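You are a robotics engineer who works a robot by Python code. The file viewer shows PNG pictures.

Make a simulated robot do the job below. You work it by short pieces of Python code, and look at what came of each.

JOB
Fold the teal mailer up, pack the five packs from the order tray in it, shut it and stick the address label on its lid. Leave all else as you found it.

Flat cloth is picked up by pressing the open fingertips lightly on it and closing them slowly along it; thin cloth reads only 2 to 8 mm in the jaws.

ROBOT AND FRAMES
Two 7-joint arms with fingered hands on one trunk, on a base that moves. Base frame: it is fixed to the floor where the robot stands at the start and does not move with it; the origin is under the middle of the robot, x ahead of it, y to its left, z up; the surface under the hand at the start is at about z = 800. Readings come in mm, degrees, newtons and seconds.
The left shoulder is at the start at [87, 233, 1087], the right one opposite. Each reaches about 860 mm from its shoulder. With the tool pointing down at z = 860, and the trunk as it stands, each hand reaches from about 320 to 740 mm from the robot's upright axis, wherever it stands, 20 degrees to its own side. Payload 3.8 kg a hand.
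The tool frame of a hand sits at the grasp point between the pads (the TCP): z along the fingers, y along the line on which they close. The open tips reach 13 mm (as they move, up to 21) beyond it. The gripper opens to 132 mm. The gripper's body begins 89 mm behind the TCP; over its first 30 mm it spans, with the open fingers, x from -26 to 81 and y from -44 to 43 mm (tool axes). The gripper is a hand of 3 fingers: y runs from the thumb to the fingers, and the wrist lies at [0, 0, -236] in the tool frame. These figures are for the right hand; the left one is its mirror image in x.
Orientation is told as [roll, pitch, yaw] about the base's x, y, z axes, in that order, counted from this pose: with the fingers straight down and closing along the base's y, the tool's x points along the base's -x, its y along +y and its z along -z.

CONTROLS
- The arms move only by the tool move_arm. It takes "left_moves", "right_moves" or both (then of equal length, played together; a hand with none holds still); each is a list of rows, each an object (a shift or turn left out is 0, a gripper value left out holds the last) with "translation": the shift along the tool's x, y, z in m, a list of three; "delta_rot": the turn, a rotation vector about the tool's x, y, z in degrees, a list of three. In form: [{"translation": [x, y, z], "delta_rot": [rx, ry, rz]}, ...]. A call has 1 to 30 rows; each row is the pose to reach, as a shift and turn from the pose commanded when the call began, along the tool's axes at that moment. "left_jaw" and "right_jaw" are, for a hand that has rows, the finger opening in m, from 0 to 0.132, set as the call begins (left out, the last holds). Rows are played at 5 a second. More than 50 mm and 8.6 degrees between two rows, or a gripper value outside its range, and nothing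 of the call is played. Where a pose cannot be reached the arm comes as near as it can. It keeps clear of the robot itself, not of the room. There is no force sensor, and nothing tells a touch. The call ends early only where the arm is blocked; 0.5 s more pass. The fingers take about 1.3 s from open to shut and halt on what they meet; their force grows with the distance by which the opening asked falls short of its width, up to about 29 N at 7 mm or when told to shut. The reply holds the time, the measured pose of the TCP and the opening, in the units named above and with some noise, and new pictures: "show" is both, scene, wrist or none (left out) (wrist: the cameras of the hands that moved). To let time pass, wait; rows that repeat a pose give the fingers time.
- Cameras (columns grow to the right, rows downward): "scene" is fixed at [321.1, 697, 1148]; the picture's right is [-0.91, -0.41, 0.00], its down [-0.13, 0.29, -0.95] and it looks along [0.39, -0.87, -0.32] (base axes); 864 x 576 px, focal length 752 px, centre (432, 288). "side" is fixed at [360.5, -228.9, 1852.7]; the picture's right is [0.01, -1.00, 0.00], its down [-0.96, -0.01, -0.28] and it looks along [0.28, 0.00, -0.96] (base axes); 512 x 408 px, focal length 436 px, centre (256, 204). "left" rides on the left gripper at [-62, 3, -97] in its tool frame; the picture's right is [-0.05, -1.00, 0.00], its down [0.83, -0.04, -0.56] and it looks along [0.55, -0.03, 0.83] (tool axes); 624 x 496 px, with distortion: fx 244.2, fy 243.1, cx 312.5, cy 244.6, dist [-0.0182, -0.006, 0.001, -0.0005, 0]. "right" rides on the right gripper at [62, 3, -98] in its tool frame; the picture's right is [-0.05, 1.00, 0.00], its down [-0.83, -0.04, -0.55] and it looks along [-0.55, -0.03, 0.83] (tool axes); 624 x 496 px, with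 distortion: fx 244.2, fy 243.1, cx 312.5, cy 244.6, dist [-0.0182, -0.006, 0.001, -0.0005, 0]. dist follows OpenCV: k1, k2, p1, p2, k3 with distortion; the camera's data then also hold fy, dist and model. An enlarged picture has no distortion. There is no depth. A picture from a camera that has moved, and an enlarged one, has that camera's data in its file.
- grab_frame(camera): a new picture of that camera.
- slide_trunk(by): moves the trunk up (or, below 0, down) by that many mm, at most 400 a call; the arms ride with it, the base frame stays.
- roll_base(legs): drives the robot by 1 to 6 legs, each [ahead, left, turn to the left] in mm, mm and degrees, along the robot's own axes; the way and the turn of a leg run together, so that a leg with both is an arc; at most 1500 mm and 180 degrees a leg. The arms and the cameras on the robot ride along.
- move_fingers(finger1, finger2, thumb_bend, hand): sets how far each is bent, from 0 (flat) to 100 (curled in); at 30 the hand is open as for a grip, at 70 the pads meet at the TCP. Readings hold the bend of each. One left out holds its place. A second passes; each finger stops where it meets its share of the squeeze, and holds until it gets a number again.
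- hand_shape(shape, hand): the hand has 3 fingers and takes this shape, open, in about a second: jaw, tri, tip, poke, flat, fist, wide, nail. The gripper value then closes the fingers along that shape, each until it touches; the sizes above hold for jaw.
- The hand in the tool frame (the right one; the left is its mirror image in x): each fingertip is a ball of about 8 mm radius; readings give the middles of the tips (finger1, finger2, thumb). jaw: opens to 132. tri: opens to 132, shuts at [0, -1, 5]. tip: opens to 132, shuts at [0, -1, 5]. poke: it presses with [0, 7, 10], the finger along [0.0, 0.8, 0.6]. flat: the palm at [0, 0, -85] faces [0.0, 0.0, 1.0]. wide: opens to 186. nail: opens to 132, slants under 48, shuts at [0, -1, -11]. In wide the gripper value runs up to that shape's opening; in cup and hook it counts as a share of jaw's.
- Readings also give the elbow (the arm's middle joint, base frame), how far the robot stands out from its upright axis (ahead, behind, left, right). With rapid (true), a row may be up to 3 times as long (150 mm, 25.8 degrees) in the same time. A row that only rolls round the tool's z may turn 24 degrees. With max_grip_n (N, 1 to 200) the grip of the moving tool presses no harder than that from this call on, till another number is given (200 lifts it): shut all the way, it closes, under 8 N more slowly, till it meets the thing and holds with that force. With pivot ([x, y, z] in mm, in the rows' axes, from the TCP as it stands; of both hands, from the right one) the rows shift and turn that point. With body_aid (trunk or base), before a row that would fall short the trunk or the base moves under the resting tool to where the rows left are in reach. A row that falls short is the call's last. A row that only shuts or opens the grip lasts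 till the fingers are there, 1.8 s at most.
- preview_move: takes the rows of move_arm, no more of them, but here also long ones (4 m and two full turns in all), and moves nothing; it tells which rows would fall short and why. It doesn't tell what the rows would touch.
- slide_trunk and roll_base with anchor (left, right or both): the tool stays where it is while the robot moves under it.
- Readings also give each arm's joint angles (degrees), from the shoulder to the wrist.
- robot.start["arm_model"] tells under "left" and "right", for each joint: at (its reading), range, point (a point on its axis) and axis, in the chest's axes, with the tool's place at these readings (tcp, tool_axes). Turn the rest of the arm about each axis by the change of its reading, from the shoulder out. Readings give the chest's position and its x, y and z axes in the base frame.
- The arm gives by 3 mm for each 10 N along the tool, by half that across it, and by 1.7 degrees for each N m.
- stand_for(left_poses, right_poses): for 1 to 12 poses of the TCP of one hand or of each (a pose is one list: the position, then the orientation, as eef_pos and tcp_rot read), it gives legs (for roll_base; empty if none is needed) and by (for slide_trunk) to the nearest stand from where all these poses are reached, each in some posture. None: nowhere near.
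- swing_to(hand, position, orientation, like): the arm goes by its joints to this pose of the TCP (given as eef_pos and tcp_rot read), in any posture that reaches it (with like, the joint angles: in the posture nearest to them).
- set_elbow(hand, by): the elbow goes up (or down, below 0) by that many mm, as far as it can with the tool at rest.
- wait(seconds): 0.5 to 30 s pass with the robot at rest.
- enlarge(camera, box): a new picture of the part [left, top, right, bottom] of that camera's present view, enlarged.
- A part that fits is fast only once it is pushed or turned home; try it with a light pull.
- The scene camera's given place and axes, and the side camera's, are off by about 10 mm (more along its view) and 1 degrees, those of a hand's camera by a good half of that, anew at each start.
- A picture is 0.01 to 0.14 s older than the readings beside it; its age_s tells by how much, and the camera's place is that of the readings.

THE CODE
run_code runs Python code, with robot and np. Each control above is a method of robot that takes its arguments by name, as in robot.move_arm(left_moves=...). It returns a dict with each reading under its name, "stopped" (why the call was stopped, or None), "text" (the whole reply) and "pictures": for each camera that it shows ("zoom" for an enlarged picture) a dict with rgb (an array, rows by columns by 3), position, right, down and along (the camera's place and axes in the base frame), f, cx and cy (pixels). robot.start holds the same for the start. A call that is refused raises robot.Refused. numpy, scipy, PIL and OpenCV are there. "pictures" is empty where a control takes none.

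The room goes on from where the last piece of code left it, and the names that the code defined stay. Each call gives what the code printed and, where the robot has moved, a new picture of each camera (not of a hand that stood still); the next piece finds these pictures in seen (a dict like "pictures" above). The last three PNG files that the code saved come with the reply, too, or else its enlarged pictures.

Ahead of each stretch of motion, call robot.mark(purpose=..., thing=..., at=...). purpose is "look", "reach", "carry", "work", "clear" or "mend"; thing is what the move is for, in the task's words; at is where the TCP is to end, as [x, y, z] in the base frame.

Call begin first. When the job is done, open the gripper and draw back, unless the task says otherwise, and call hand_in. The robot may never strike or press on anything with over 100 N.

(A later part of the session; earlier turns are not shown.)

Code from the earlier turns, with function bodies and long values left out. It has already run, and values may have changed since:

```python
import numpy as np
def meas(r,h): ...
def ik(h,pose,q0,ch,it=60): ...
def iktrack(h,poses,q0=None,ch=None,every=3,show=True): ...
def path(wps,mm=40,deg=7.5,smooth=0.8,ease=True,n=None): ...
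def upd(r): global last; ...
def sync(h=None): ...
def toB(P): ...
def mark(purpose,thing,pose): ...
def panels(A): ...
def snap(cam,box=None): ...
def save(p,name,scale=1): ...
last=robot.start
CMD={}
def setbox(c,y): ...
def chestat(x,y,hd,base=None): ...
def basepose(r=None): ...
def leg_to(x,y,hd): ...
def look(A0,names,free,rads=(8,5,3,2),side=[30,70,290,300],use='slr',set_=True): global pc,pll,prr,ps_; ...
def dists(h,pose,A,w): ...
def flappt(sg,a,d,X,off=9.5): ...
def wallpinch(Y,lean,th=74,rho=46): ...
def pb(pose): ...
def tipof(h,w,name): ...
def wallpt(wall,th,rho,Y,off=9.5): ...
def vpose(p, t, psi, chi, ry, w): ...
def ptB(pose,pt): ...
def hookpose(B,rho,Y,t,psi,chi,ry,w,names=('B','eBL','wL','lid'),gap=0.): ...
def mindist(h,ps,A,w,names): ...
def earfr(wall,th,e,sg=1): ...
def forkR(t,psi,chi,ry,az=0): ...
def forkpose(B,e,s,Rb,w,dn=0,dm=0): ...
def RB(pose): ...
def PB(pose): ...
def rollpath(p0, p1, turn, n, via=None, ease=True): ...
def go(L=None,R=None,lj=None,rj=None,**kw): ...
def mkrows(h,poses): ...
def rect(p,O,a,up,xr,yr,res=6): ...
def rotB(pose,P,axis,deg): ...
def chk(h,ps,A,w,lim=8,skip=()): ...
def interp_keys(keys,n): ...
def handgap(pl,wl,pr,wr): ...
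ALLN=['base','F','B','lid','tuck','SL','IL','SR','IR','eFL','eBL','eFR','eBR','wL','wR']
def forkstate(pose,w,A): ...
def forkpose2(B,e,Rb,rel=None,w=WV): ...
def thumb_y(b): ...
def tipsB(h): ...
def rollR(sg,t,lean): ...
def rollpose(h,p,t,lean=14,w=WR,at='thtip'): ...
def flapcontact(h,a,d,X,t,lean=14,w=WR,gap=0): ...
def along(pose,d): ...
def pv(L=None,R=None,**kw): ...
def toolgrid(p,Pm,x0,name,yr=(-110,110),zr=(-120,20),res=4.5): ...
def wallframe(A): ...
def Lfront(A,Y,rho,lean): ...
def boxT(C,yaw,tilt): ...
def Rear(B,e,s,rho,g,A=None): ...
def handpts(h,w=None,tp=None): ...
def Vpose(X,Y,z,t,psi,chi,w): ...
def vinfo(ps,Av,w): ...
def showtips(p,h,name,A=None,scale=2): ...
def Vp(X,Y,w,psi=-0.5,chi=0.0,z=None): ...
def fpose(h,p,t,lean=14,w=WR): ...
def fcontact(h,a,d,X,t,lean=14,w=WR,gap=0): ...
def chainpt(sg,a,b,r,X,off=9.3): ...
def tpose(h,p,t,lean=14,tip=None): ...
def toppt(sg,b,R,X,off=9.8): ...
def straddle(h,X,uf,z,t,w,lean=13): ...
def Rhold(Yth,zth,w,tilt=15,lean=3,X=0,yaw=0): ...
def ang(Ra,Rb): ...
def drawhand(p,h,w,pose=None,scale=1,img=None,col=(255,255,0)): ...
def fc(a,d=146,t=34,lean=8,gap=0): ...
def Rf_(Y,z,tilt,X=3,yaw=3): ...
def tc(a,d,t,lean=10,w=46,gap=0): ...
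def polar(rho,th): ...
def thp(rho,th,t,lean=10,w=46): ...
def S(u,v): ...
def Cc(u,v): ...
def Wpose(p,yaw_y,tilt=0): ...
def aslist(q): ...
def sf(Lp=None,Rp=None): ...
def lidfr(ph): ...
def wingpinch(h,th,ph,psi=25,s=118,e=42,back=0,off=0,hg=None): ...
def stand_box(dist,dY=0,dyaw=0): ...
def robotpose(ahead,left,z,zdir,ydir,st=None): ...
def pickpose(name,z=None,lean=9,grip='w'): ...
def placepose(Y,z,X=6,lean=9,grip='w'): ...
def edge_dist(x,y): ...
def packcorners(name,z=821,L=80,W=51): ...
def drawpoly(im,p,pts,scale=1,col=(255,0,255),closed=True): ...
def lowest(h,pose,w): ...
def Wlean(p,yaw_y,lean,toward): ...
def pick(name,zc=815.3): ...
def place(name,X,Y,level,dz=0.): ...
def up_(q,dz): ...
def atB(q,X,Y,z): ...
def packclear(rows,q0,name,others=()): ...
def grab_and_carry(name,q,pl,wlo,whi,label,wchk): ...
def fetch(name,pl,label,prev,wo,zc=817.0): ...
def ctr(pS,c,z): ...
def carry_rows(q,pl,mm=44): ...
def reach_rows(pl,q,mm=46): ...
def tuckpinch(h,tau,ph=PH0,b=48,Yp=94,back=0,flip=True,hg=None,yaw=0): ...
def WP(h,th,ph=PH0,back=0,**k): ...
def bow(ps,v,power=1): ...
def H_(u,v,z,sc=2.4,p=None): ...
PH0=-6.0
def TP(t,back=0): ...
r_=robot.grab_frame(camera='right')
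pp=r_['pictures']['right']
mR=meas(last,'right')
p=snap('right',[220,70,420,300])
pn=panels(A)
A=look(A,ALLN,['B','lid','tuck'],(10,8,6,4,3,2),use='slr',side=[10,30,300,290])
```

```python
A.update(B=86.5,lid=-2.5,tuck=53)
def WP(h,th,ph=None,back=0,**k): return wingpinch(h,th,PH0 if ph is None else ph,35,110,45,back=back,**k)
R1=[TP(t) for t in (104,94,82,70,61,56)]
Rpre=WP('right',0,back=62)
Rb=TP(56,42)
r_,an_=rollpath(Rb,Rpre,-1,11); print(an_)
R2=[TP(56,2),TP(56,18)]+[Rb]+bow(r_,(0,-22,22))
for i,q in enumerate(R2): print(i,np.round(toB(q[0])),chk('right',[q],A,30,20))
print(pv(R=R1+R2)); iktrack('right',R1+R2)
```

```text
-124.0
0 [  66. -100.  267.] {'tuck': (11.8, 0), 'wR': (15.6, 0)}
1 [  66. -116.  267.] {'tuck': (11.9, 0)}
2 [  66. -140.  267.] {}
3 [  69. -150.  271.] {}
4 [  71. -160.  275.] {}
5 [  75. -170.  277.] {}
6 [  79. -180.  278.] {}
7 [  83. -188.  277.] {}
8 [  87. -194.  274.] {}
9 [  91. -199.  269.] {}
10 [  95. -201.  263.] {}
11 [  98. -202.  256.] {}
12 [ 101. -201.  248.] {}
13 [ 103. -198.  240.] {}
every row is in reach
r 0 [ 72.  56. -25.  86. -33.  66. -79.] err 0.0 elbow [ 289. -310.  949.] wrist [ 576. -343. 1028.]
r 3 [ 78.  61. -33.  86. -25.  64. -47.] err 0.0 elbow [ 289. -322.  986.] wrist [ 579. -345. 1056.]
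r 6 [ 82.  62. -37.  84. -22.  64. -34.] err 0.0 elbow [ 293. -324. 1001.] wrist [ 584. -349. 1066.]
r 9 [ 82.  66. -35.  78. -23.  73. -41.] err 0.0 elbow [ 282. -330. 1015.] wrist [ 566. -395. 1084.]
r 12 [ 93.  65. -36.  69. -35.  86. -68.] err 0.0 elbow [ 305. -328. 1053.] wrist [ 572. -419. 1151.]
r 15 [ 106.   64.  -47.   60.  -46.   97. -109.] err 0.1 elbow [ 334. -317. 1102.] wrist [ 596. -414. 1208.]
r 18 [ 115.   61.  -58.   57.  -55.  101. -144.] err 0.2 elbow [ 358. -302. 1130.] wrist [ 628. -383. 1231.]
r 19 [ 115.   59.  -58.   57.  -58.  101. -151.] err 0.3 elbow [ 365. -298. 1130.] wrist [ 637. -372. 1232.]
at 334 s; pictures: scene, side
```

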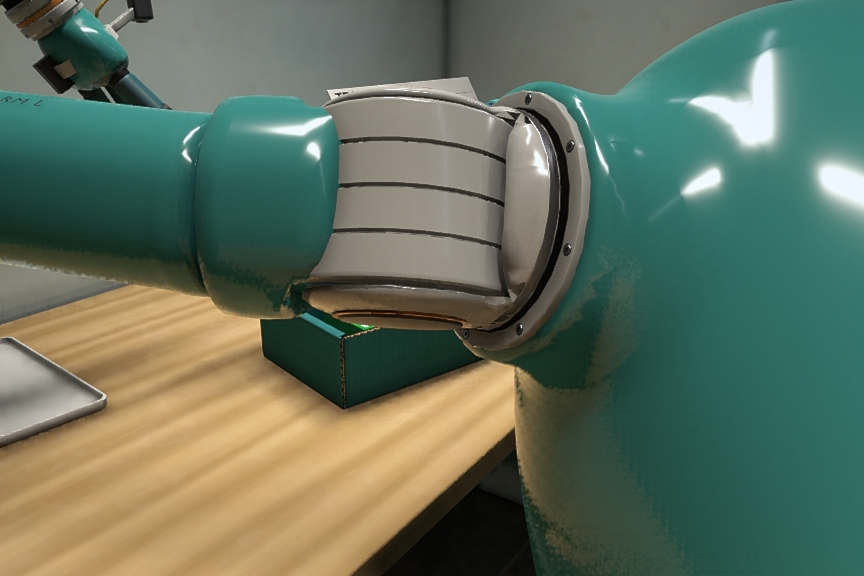

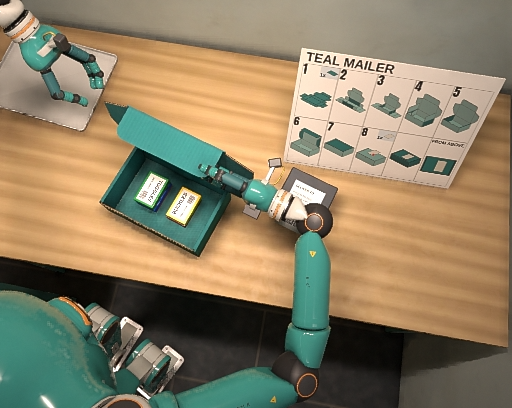

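```python
for dist in (555,565):
  st=stand_box(dist); ch2=chestat(*st); print('stand',np.round(st))
  for h in ('right','left'):
    seq=[WP(h,0,back=30),WP(h,0,back=15)]+[WP(h,th) for th in np.linspace(0,108,10)]+[WP(h,104,ph) for ph in np.linspace(0,38,9)]
    iktrack(h,seq,q0=np.array([110,50,-55,45,-68,95,-150.]),ch=ch2,every=10)
```

```text
stand [177. 228. -26.]
r 0 [ 116.   52.  -61.   38.  -62.  100. -157.] err 0.1 elbow [ 370. -257. 1130.] wrist [ 642. -355. 1205.]
r 10 [ 128.   59.  -81.  101. -100.   84.  -13.] err 0.0 elbow [ 342. -263. 1187.] wrist [ 576.  -77. 1200.]
r 20 [ 145.   39. -127.  136. -146.   97.   67.] err 0.0 elbow [ 400. -164. 1238.] wrist [ 425.   25. 1008.]
l 0 [ 116.   52.  -61.   38.  -62.  100. -158.] err 0.1 elbow [ 680.  368. 1130.] wrist [ 923.  211. 1205.]
l 10 [ 128.   59.  -81.  101. -100.   84.  -13.] err 0.0 elbow [ 668.  394. 1187.] wrist [ 661.   96. 1200.]
l 20 [ 145.   39. -127.  136. -146.   97.   67.] err 0.0 elbow [ 625.  288. 1238.] wrist [ 489.  153. 1008.]
stand [168. 233. -26.]
r 0 [ 118.   48.  -61.   30.  -63.  102. -161.] err 0.3 elbow [ 377. -235. 1135.] wrist [ 642. -355. 1205.]
r 10 [ 128.   58.  -81.   98. -100.   84.  -14.] err 0.0 elbow [ 336. -256. 1186.] wrist [ 576.  -77. 1200.]
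r 20 [ 144.   40. -126.  134. -147.   96.   65.] err 0.0 elbow [ 389. -167. 1235.] wrist [ 425.   25. 1008.]
l 0 [ 118.   48.  -61.   30.  -63.  102. -162.] err 0.3 elbow [ 667.  349. 1135.] wrist [ 923.  211. 1205.]
l 10 [ 128.   58.  -81.   98. -100.   84.  -14.] err 0.0 elbow [ 659.  394. 1186.] wrist [ 661.   96. 1200.]
l 20 [ 144.   40. -126.  134. -147.   96.   65.] err 0.0 elbow [ 620.  298. 1235.] wrist [ 489.  153. 1008.]
at 334 s; pictures: none, as the robot has not moved
```

```python
mark('work','tuck flap of the lid (fold it)',R1[-1])
go(R=R1,rapid=True)
Rw=WP('right',0,back=50)
r_,an_=rollpath(Rb,Rw,-1,11)
R2=[TP(56,2),TP(56,18),Rb]+bow(r_,(0,-28,26))+[WP('right',0,back=38),WP('right',0,back=30)]
Lw=WP('left',0,back=30)
L2=[CMD['left']]*(len(R2)-4)+path([CMD['left'],Lw],n=4)
print(chk('right',R2,A,30,14),chk('left',L2,A,30,14))
mark('reach','wings of the lid',R2[-1])
go(L=L2,R=R2,rj=30,rapid=True)
A=look(A,ALLN,['B','lid','tuck'],(10,8,6,4,3,2),use='slr',side=[10,30,300,290])
```

```text
{'tuck': (11.8, 0), 'wR': (13.1, 15)} {'wL': (13.1, 15)}
fit [674.4 -18.5 799. ] -26.39 {'F': 89.0, 'B': 94.8, 'lid': -15.1, 'eBL': 90.0, 'eFL': 90.0, 'eBR': 90.7, 'eFR': 89.0, 'SR': 90.0, 'IR': 180.0, 'SL': 90.0, 'IL': 180.0, 'tuck': 53.4, 'wL': 0.0, 'wR': 0.0} inl 261 of 414
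at 339 s; pictures: scene, right, left, side, a.png, b.png
```

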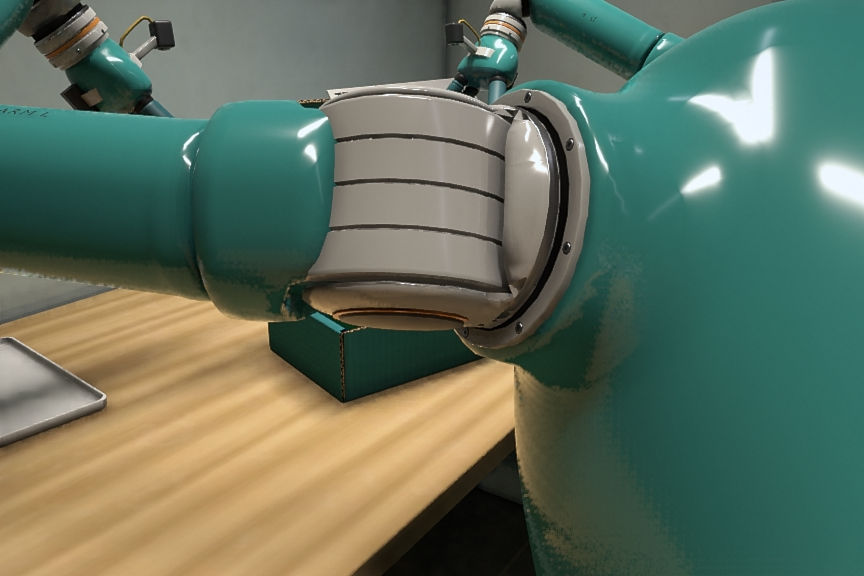

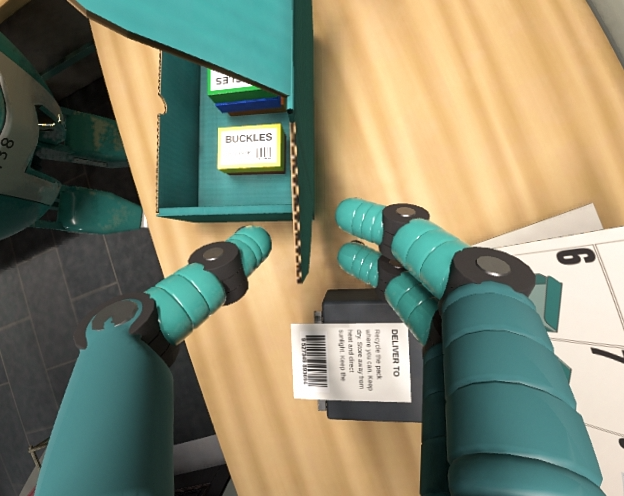

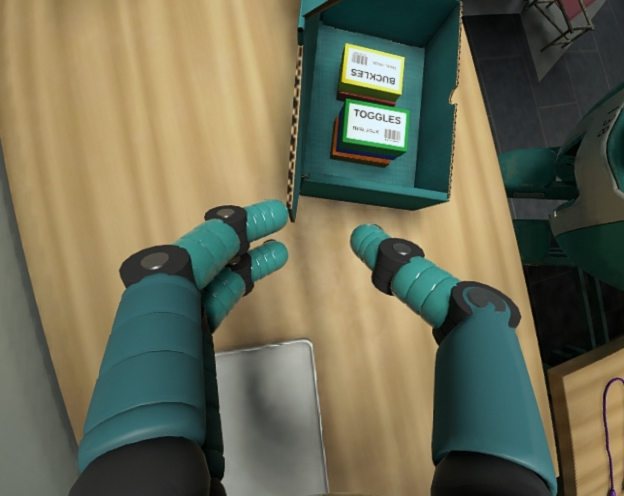

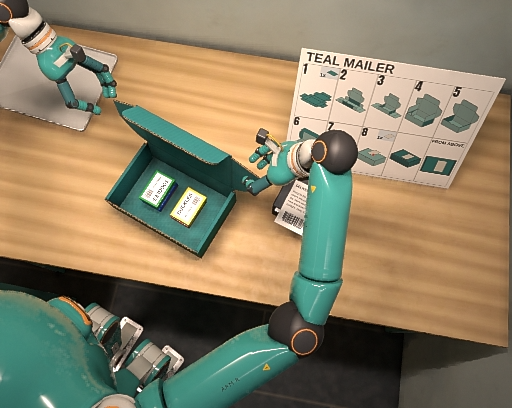

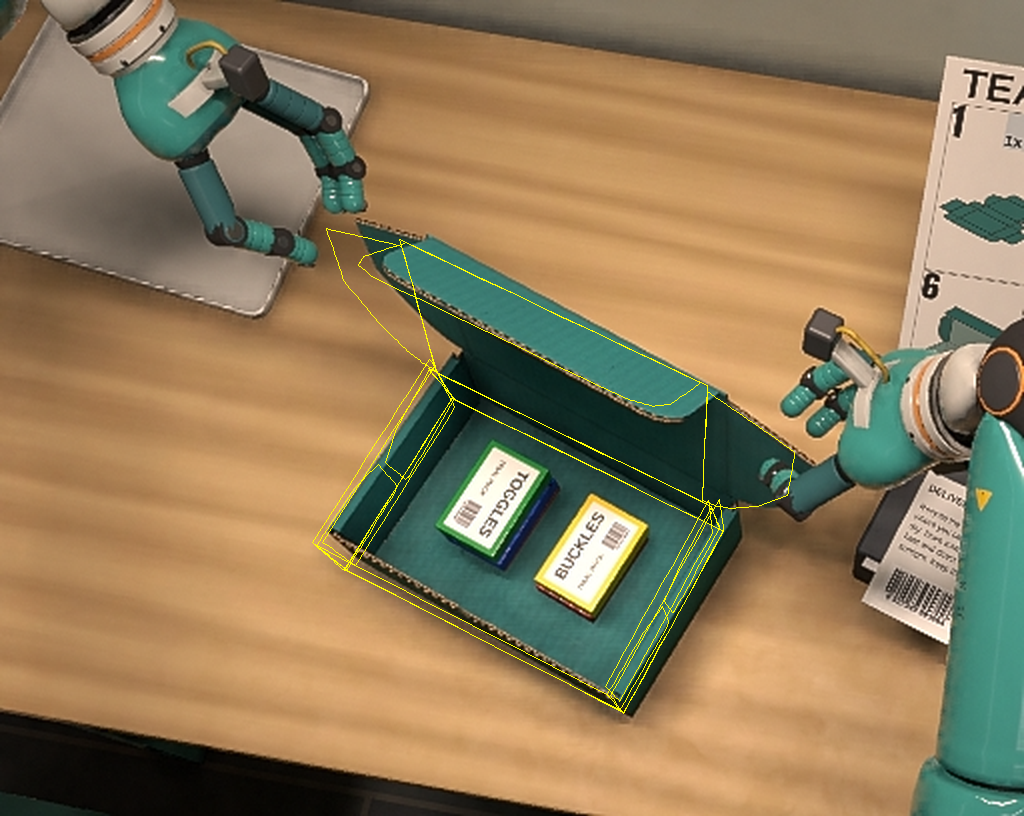

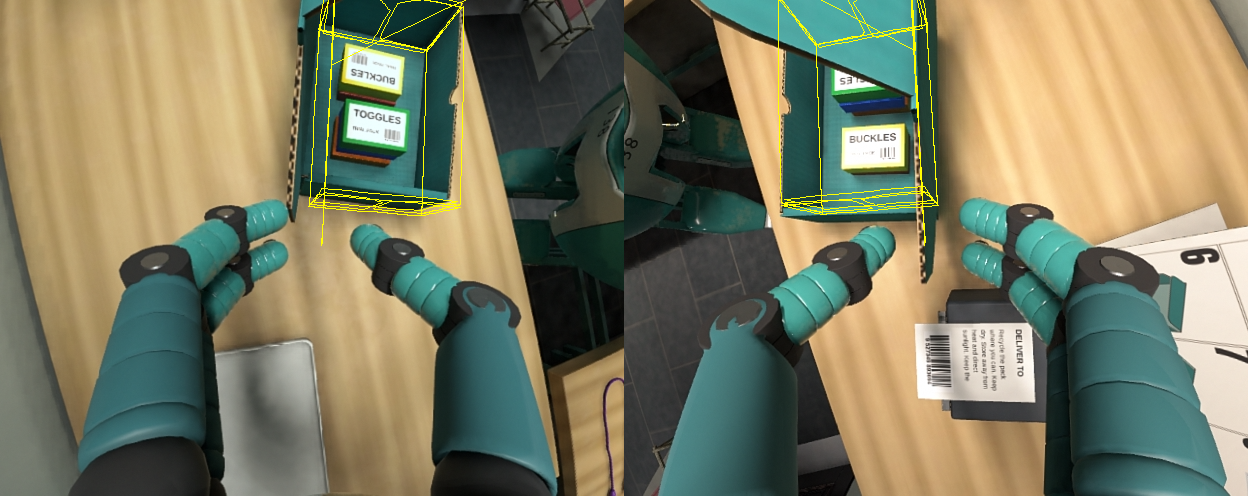

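```python
pS=snap('side',[90,130,240,260]); save(pS,'c.png',2.4)
```

```text
at 339 s; pictures: c.png
```

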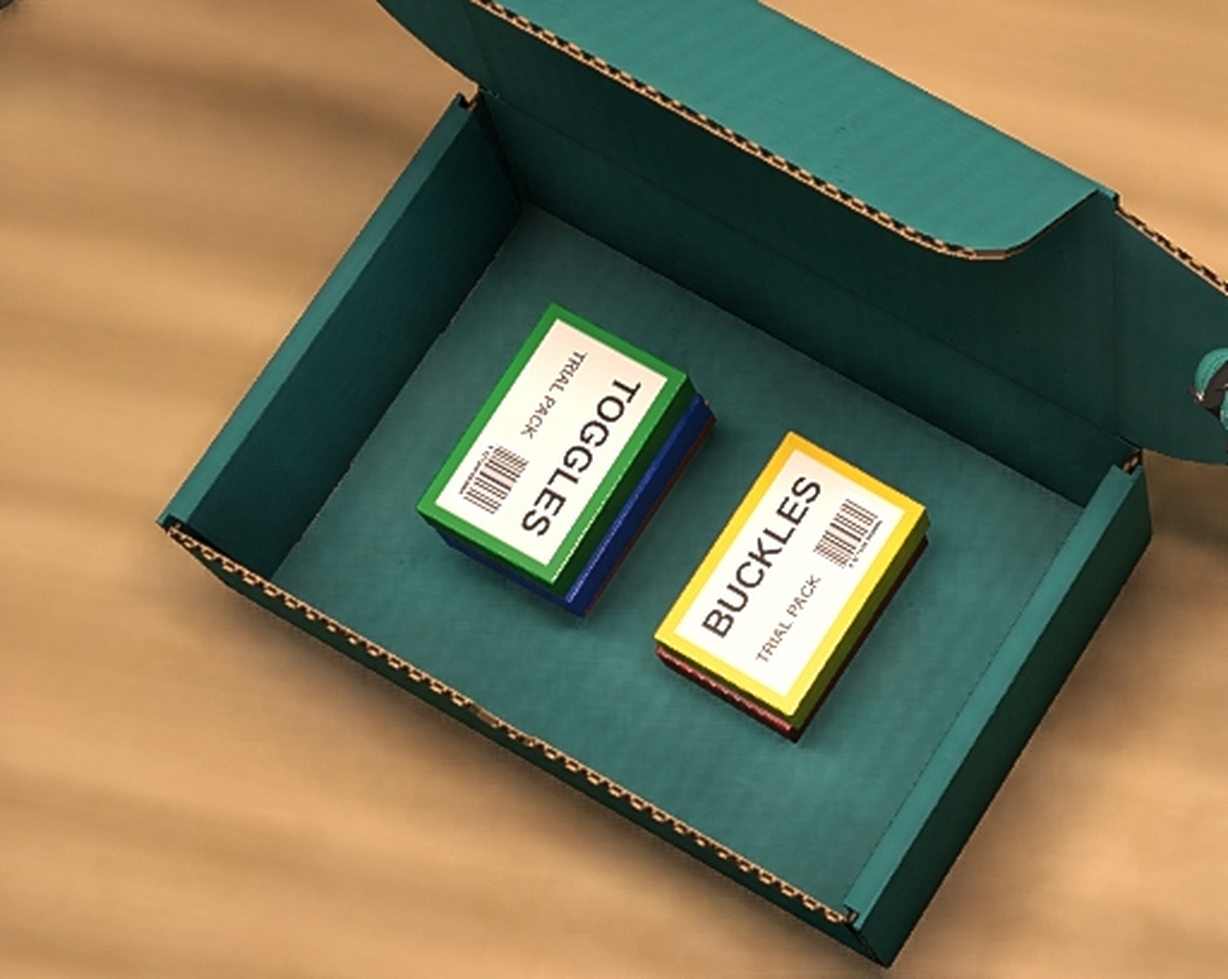

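```python
def rimfit(c4,p=None,sc=2.4,z=78):
    W=[H_(u,v,z,sc,p) for u,v in c4]  # Lb, Lf, Rb, Rf
    d=(W[0]-W[1])+(W[2]-W[3]); y1=np.degrees(np.arctan2(d[1],d[0]))
    d=(W[0]-W[2])+(W[1]-W[3]); y2=np.degrees(np.arctan2(d[1],d[0]))-90
    c=sum(W)/4; setbox(np.array([c[0],c[1],799.]),(y1+2*y2)/3)
    print(round(y1,2),round(y2,2),np.round(c,1),[np.round(toB(w),1).tolist() for w in W])
rimfit([(458,92),(157,524),(1143,466),(859,927)])
A.update(B=86.5,lid=-2.5,tuck=53)
A=look(A,ALLN,['B','lid','tuck'],(6,4,3,2),use='slr',side=[10,30,300,290])
pn=panels(A); print(np.round(pn['lid'],1).tolist())
print(np.round(tipsB('left'),1).tolist(),np.round(tipsB('right'),1).tolist())
```

```text
-29.05 -29.13 [675.4 -30.5 877. ] [[83.6, 127.6, 78.0], [-83.5, 126.9, 78.0], [83.3, -127.4, 78.0], [-83.4, -127.0, 78.0]]
fit [675.4 -30.5 799. ] -29.1 {'F': 89.0, 'B': 84.9, 'lid': 0.4, 'eBL': 90.0, 'eFL': 90.0, 'eBR': 90.7, 'eFR': 89.0, 'SR': 90.0, 'IR': 180.0, 'SL': 90.0, 'IL': 180.0, 'tuck': 52.5, 'wL': 0.0, 'wR': 0.0} inl 433 of 627
[[88.7, -115.5, 76.7], [101.8, -115.5, 236.2], [101.8, 115.5, 236.2], [88.7, 115.5, 76.7]]
[[106.8, 183.7, 212.4], [105.6, 203.2, 199.0], [59.7, 191.3, 211.3]] [[122.8, -150.9, 216.3], [124.2, -170.0, 202.3], [77.5, -164.0, 214.7]]
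at 339 s; pictures: a.png, b.png
```

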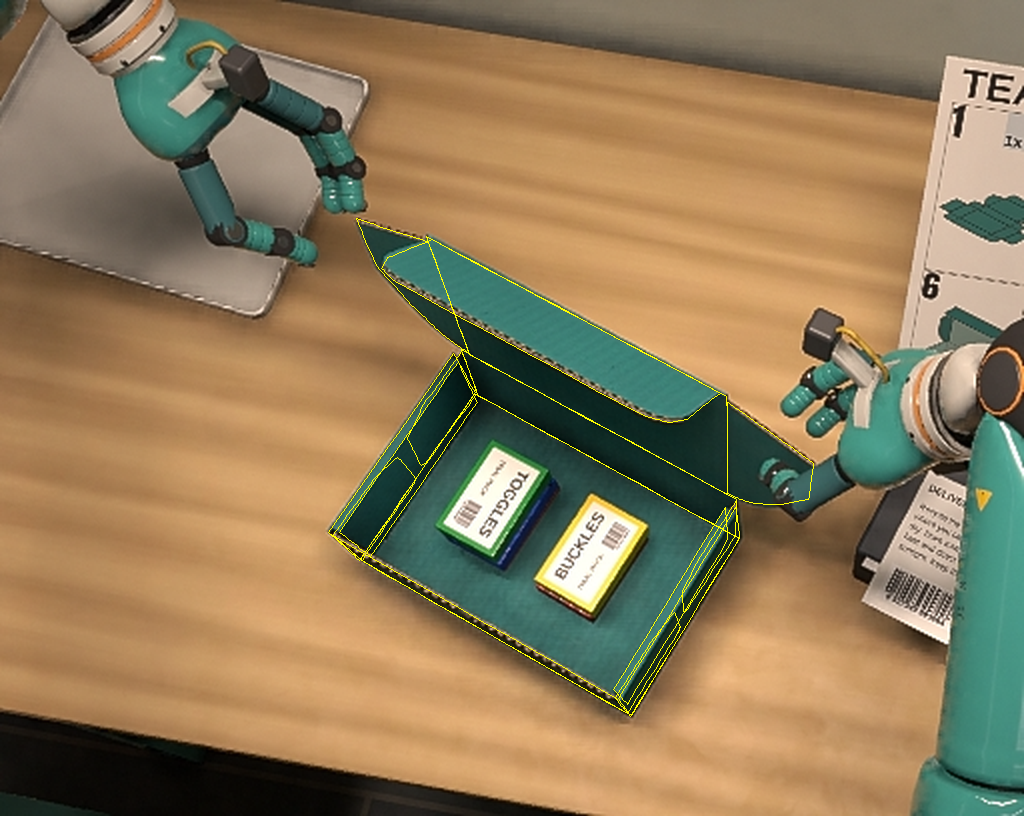

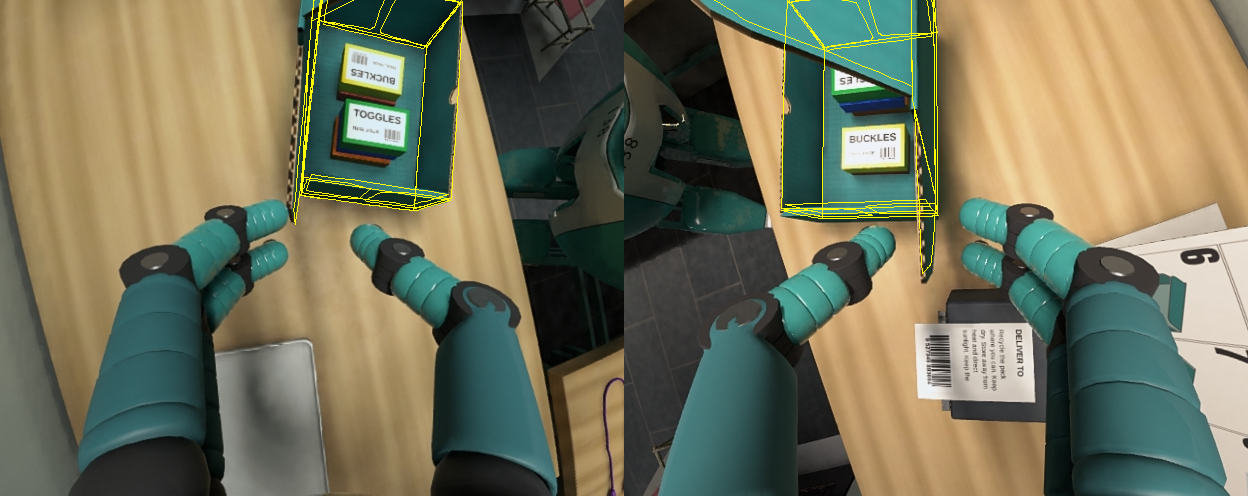

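```python
PH0=-4.7; HG=np.array([88.5,0,76.7])
ST2=stand_box(553); ch2=chestat(*ST2); print(np.round(ST2,1))
for h in ('left','right'):
    q0=np.array(last[h+'_joint angles']); print(h,q0)
    for nm,po in (('now',CMD[h]),('pinch',WP(h,0))):
        r=ik(h,po,q0,ch2); print('  ',nm,np.round(r[0]),round(r[1],1))
print(leg_to(*ST2))
```

```text
[192.2 238.5 -29.1]
left [  93.9   71.5  -35.4   84.3  -64.5   94.7 -129.8]
   now [ 109.   57.  -48.   51.  -68.  100. -149.] 0.3
   pinch [ 108.   51.  -47.   48.  -72.   99. -152.] 0.3
right [ 105.    54.8  -39.8   62.5  -70.1  104.2 -144.9]
   now [ 117.   49.  -61.   35.  -62.  102. -160.] 0.1
   pinch [ 106.   50.  -42.   48.  -75.  100. -151.] 0.3
[-72.42957875466648, -29.560531305026824, 3.997140657176171]
at 339 s; pictures: none, as the robot has not moved
```

```python
before={h:(CMD[h][0].copy(),CMD[h][1].copy()) for h in ('left','right')}
mark('reach','wings of the lid',WP('right',0))
r_=robot.roll_base(legs=[[float(v) for v in leg_to(*ST2)]],anchor='both'); upd(r_); sync()
print(r_['stopped'],basepose())
for h in before: print(h,np.round(CMD[h][0]-before[h][0],1),round(ang(CMD[h][1],before[h][1]),2),last[h+'_joint angles'])
A=look(A,ALLN,['B','lid','tuck'],(6,4,3,2),use='slr',side=[10,30,300,290])
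```

```text
None (188.9, 233.1, -29.4)
left [-1.7 -1.3 -1.6] 0.51 [108.2, 54.9, -42.4, 50.0, -73.3, 103.4, -148.1]
right [-1.7 -1.5  1.5] 0.13 [115.5, 45.1, -44.8, 31.4, -76.9, 107.1, -160.0]
fit [675.4 -30.5 799. ] -29.1 {'F': 89.0, 'B': 85.3, 'lid': -0.4, 'eBL': 90.0, 'eFL': 90.0, 'eBR': 90.7, 'eFR': 89.0, 'SR': 90.0, 'IR': 180.0, 'SL': 90.0, 'IL': 180.0, 'tuck': 53.0, 'wL': 0.0, 'wR': 0.0} inl 451 of 639
at 341 s; pictures: scene, side, a.png, b.png
```

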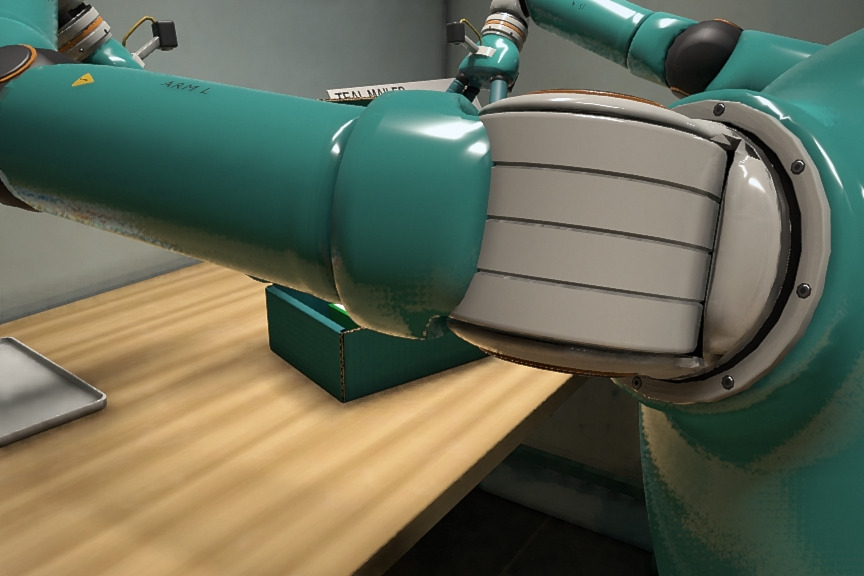

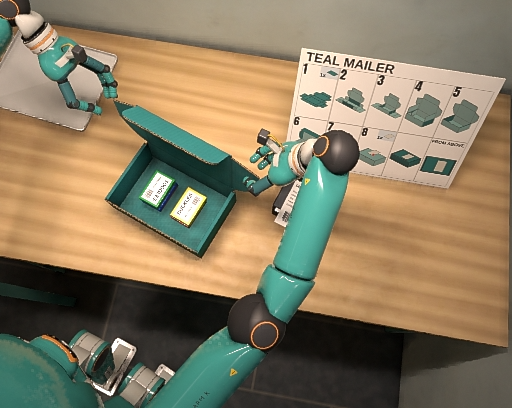

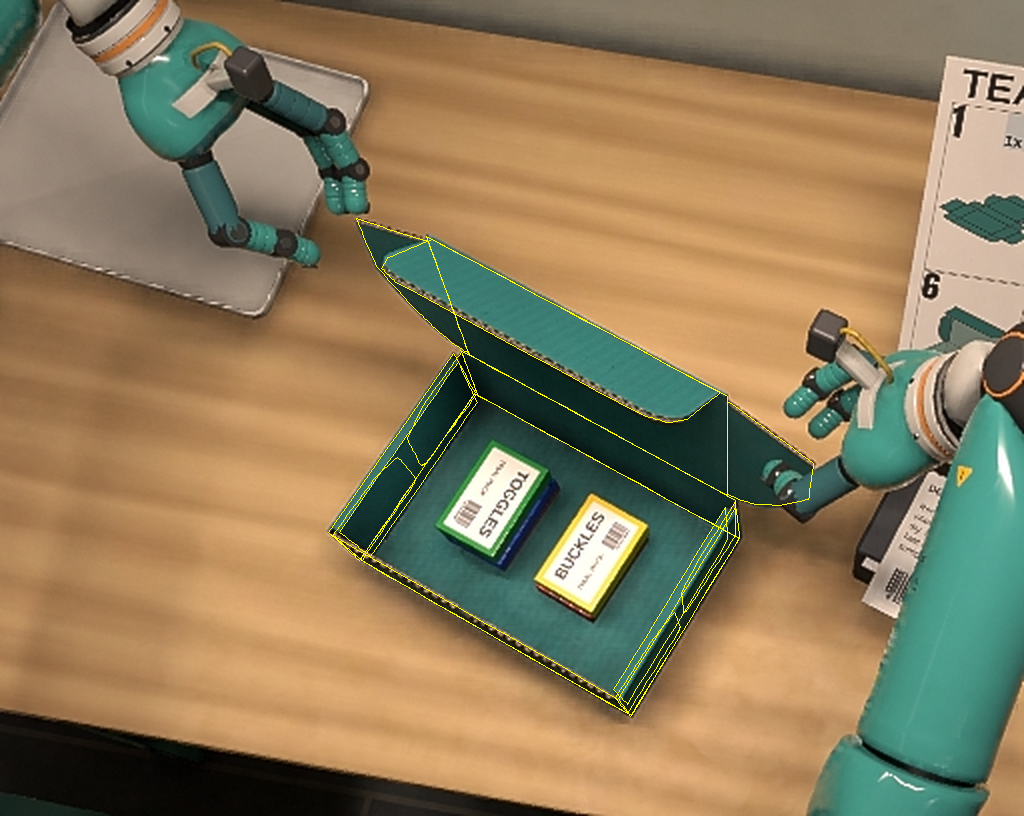

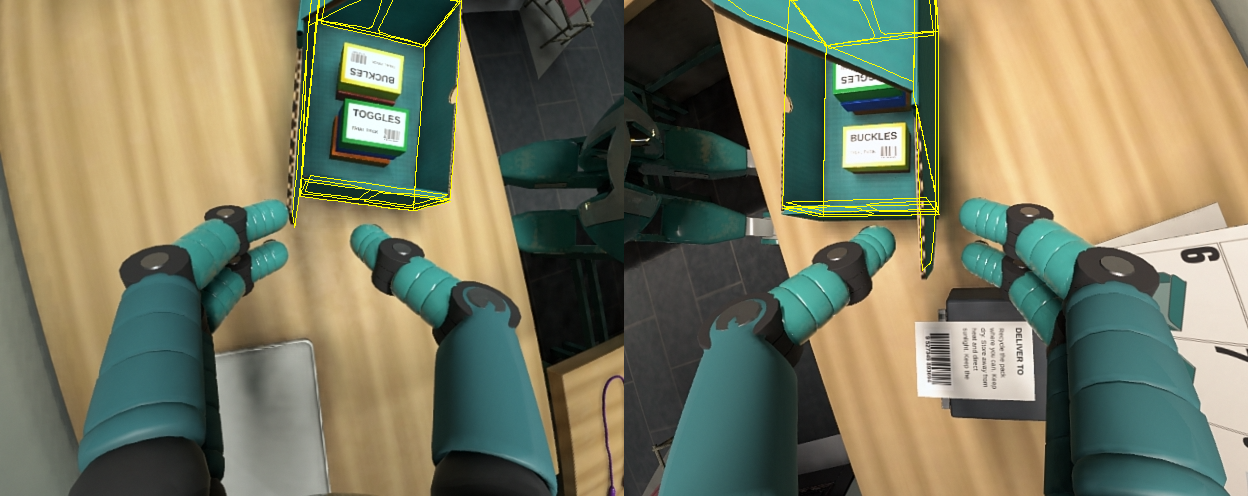

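```python
setbox(np.array([673.6,-32.0,799.]),-29.1)
Lr=path([CMD['left'],WP('left',0,back=30),WP('left',0)],n=5); Rr=path([CMD['right'],WP('right',0,back=12),WP('right',0)],n=5)
print(chk('left',Lr,A,30,12),chk('right',Rr,A,30,12))
ths=[3,9,16,24,32,40,48,56,64,72,80,88,95,101,106,109]
phs=[0,6,13,20,27,33,37]
print(pv(L=Lr+[WP('left',t) for t in ths]+[WP('left',109,p) for p in phs],R=Rr+[WP('right',t) for t in ths]+[WP('right',109,p) for p in phs]))
print(handgap(WP('left',109),3,WP('right',109),3))
go(L=Lr,R=Rr)
go(L=[CMD['left']],R=[CMD['right']],lj=0,rj=0,max_grip_n=25)
for h in ('left','right'): print(last[h+'_grip_width'],last[h+'_fingertips'],np.round(toB(meas(last,h)[0])-toB(CMD[h][0]),1))
```

```text
{'wL': (1.5, 0)} {}
every row is in reach
12.064519623852988
0.4 [[-12.4, 8.3, 4.2], [12.4, 8.0, 4.7], [0.5, -5.6, 3.1]] [-1.4 -0.3  1.6]
0.6 [[12.7, 5.8, 4.3], [-12.3, 5.9, 5.4], [-0.7, -8.1, 1.9]] [ 0.5  0.2 -0.1]
at 345 s; pictures: scene, right, left, side
```

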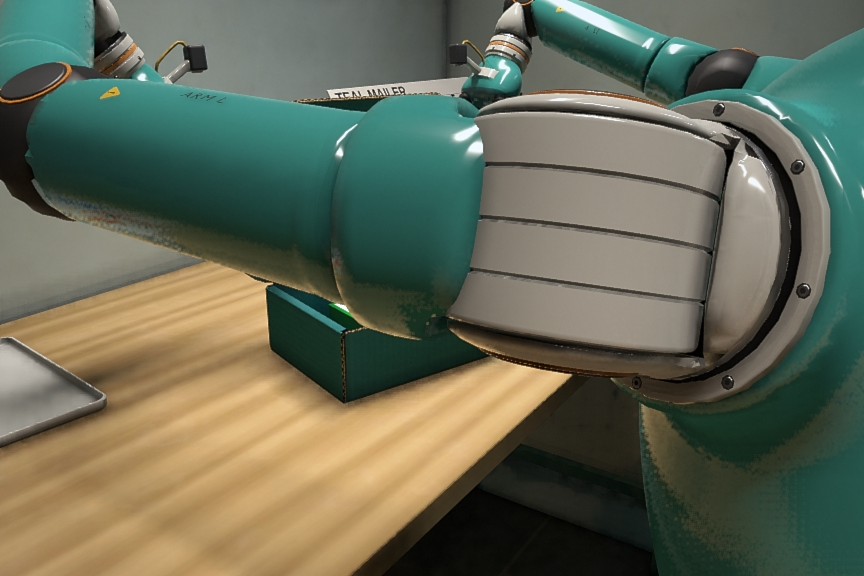

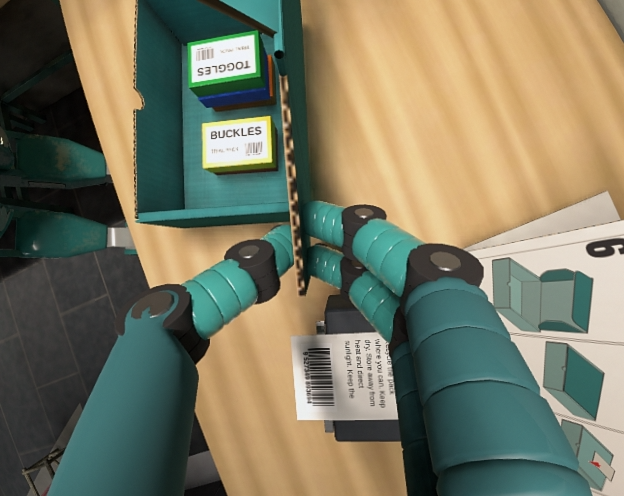

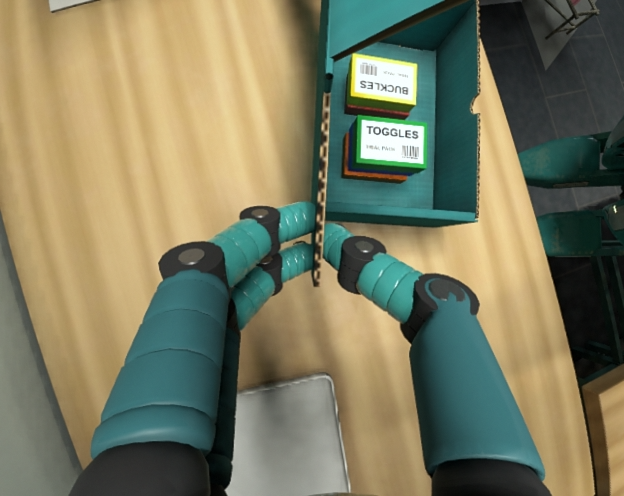

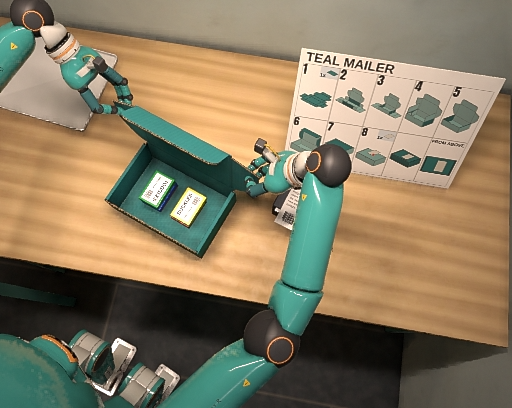

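```python
def WQ(h,tho,thp,ph=None,hg=None):
    a=WP(h,tho,ph,hg=hg); b=WP(h,thp,ph,hg=hg)
    off=np.array([0,0,4.])
    return (b[0]+b[1]@off-a[1]@off,a[1])
keys=[(3,1.5),(9,6),(16,12),(24,19),(32,27),(40,35),(48,43),(56,51),(64,59),(72,67),(80,75),(88,84),(95,92),(100,97),(102,99)]
Lr=[WQ('left',a,b) for a,b in keys]; Rr=[WQ('right',a,b) for a,b in keys]
print(handgap(Lr[-1],3,Rr[-1],3),chk('right',Rr[-3:],dict(A,wR=99),3,25,skip=('wR',)))
mark('work','wings of the lid (fold them in)',Rr[-1])
go(L=Lr,R=Rr)
for h in ('left','right'): print(last[h+'_grip_width'],last[h+'_fingertips'],np.round(toB(meas(last,h)[0])-toB(CMD[h][0]),1),last[h+'_joint angles'])
A.update(wL=98,wR=98)
A=look(A,ALLN,['B','lid','tuck','wL','wR'],(8,6,4,3,2),use='slr',side=[10,30,300,290])
```

```text
59.67933973279315 {'tuck': (20.2, 2)}
0.3 [[-12.5, 6.9, 4.6], [11.3, 8.5, 5.5], [0.5, -5.6, 3.1]] [-1.1  0.   0.3] [113.9, 51.2, -59.1, 99.7, -113.5, 102.5, -10.3]
1.0 [[12.7, 5.8, 4.3], [-11.7, 6.6, 5.4], [-0.3, -7.1, 3.3]] [-1.7 -0.8 -1.2] [112.8, 51.3, -57.6, 100.2, -114.0, 102.9, -11.0]
fit [673.6 -32.  799. ] -29.1 {'F': 89.0, 'B': 82.6, 'lid': 4.9, 'eBL': 90.0, 'eFL': 90.0, 'eBR': 90.7, 'eFR': 89.0, 'SR': 90.0, 'IR': 180.0, 'SL': 90.0, 'IL': 180.0, 'tuck': 45.1, 'wL': 95.8, 'wR': 99.7} inl 307 of 514
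at 348 s; pictures: scene, right, left, side, a.png, b.png
```

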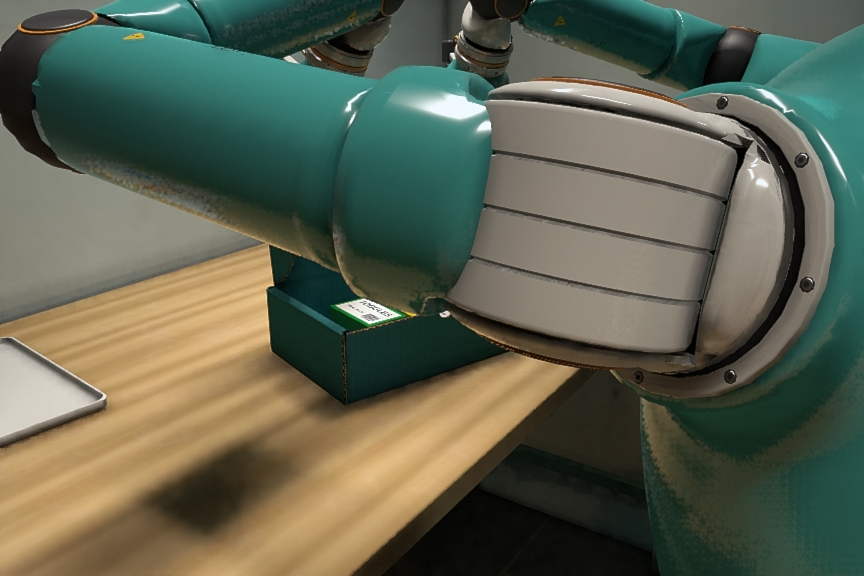

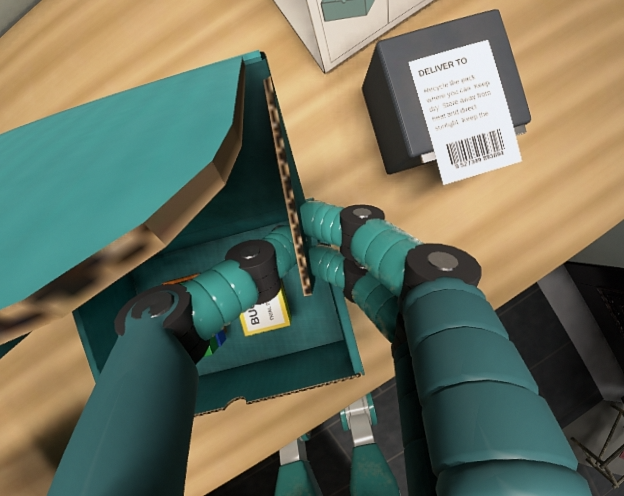

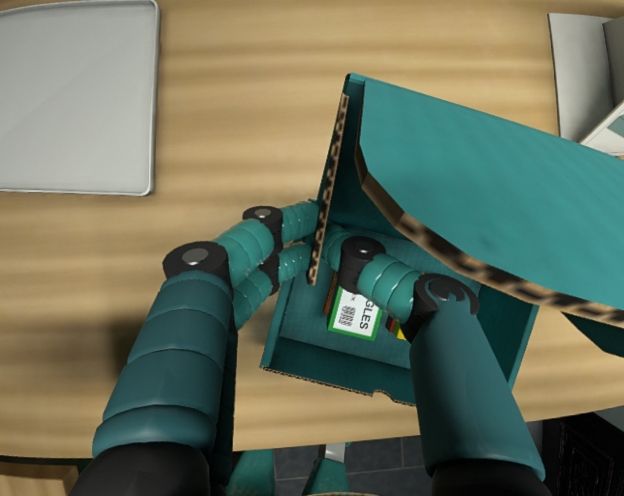

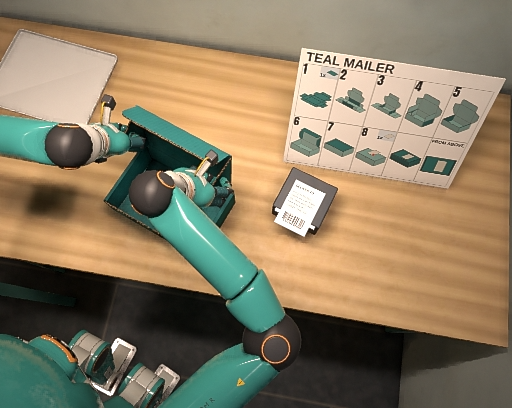

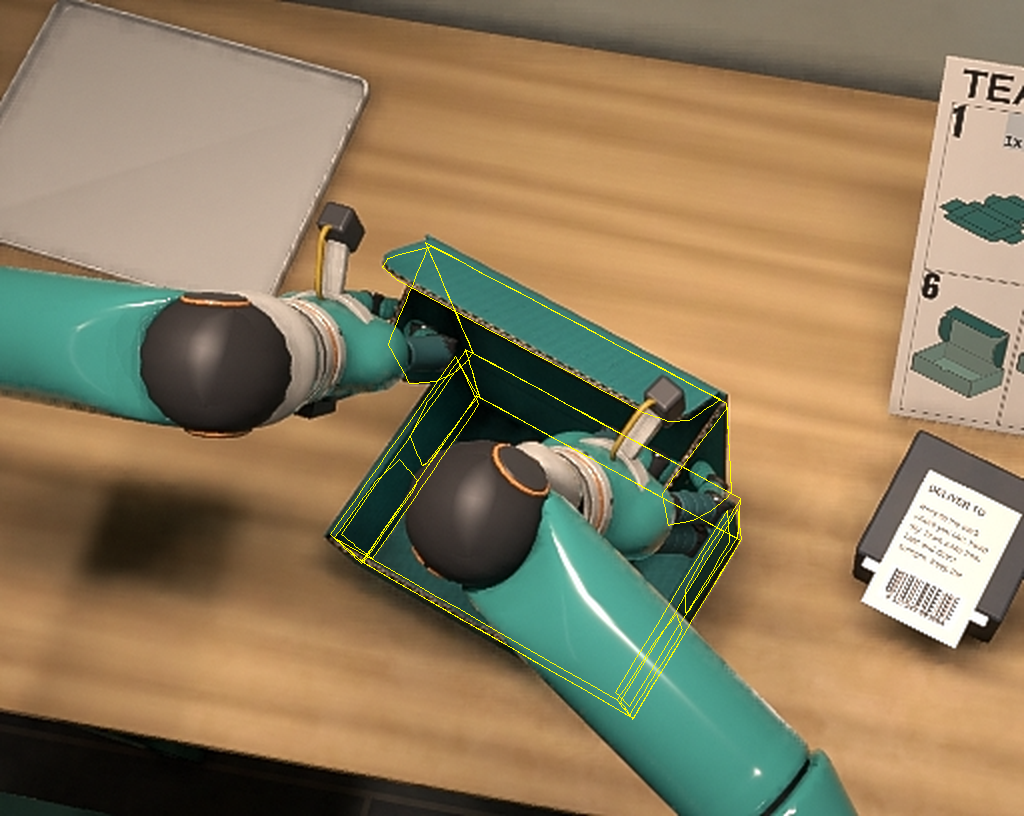

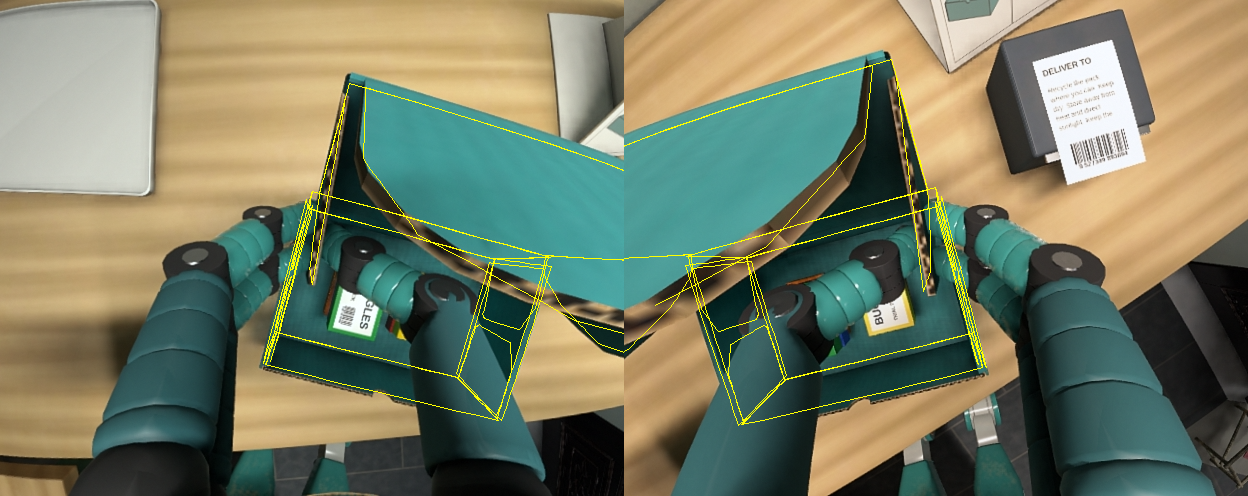

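```python
def hg_(ph): return np.array([88.5-4*np.clip((ph-PH0)/30,0,1),0,76.8])
phs=[-3,1,7,13,19,25,31,35,37]
Lr=[WQ('left',101,98,p,hg_(p)) for p in phs]; Rr=[WQ('right',101,98,p,hg_(p)) for p in phs]
print(pv(L=Lr,R=Rr),handgap(Lr[-1],3,Rr[-1],3))
mark('work','lid (bring it down, wings inside)',Rr[-1])
go(L=Lr,R=Rr)
for h in ('left','right'): print(last[h+'_grip_width'],np.round(toB(meas(last,h)[0])-toB(CMD[h][0]),1),last[h+'_joint angles'])
A.update(B=88,lid=39,wL=96,wR=96,tuck=53)
A=look(A,ALLN,['x','y','yaw','B','lid','tuck','wL','wR'],(8,6,4,3,2),use='slr',side=[10,30,300,290])
```

```text
every row is in reach 65.94151998952918
0.5 [-0.8  0.9  1.8] [113.9, 53.1, -92.7, 138.6, -163.2, 110.4, 31.9]
1.0 [-0.2 -0.1  1.3] [112.6, 53.9, -91.4, 139.0, -163.9, 109.5, 30.6]
fit [667.3 -30.  799. ] -29.57 {'F': 89.0, 'B': 90.7, 'lid': 33.1, 'eBL': 90.0, 'eFL': 90.0, 'eBR': 90.7, 'eFR': 89.0, 'SR': 90.0, 'IR': 180.0, 'SL': 90.0, 'IL': 180.0, 'tuck': 42.1, 'wL': 93.5, 'wR': 98.8} inl 393 of 510
at 351 s; pictures: scene, right, left, side, a.png, b.png
```

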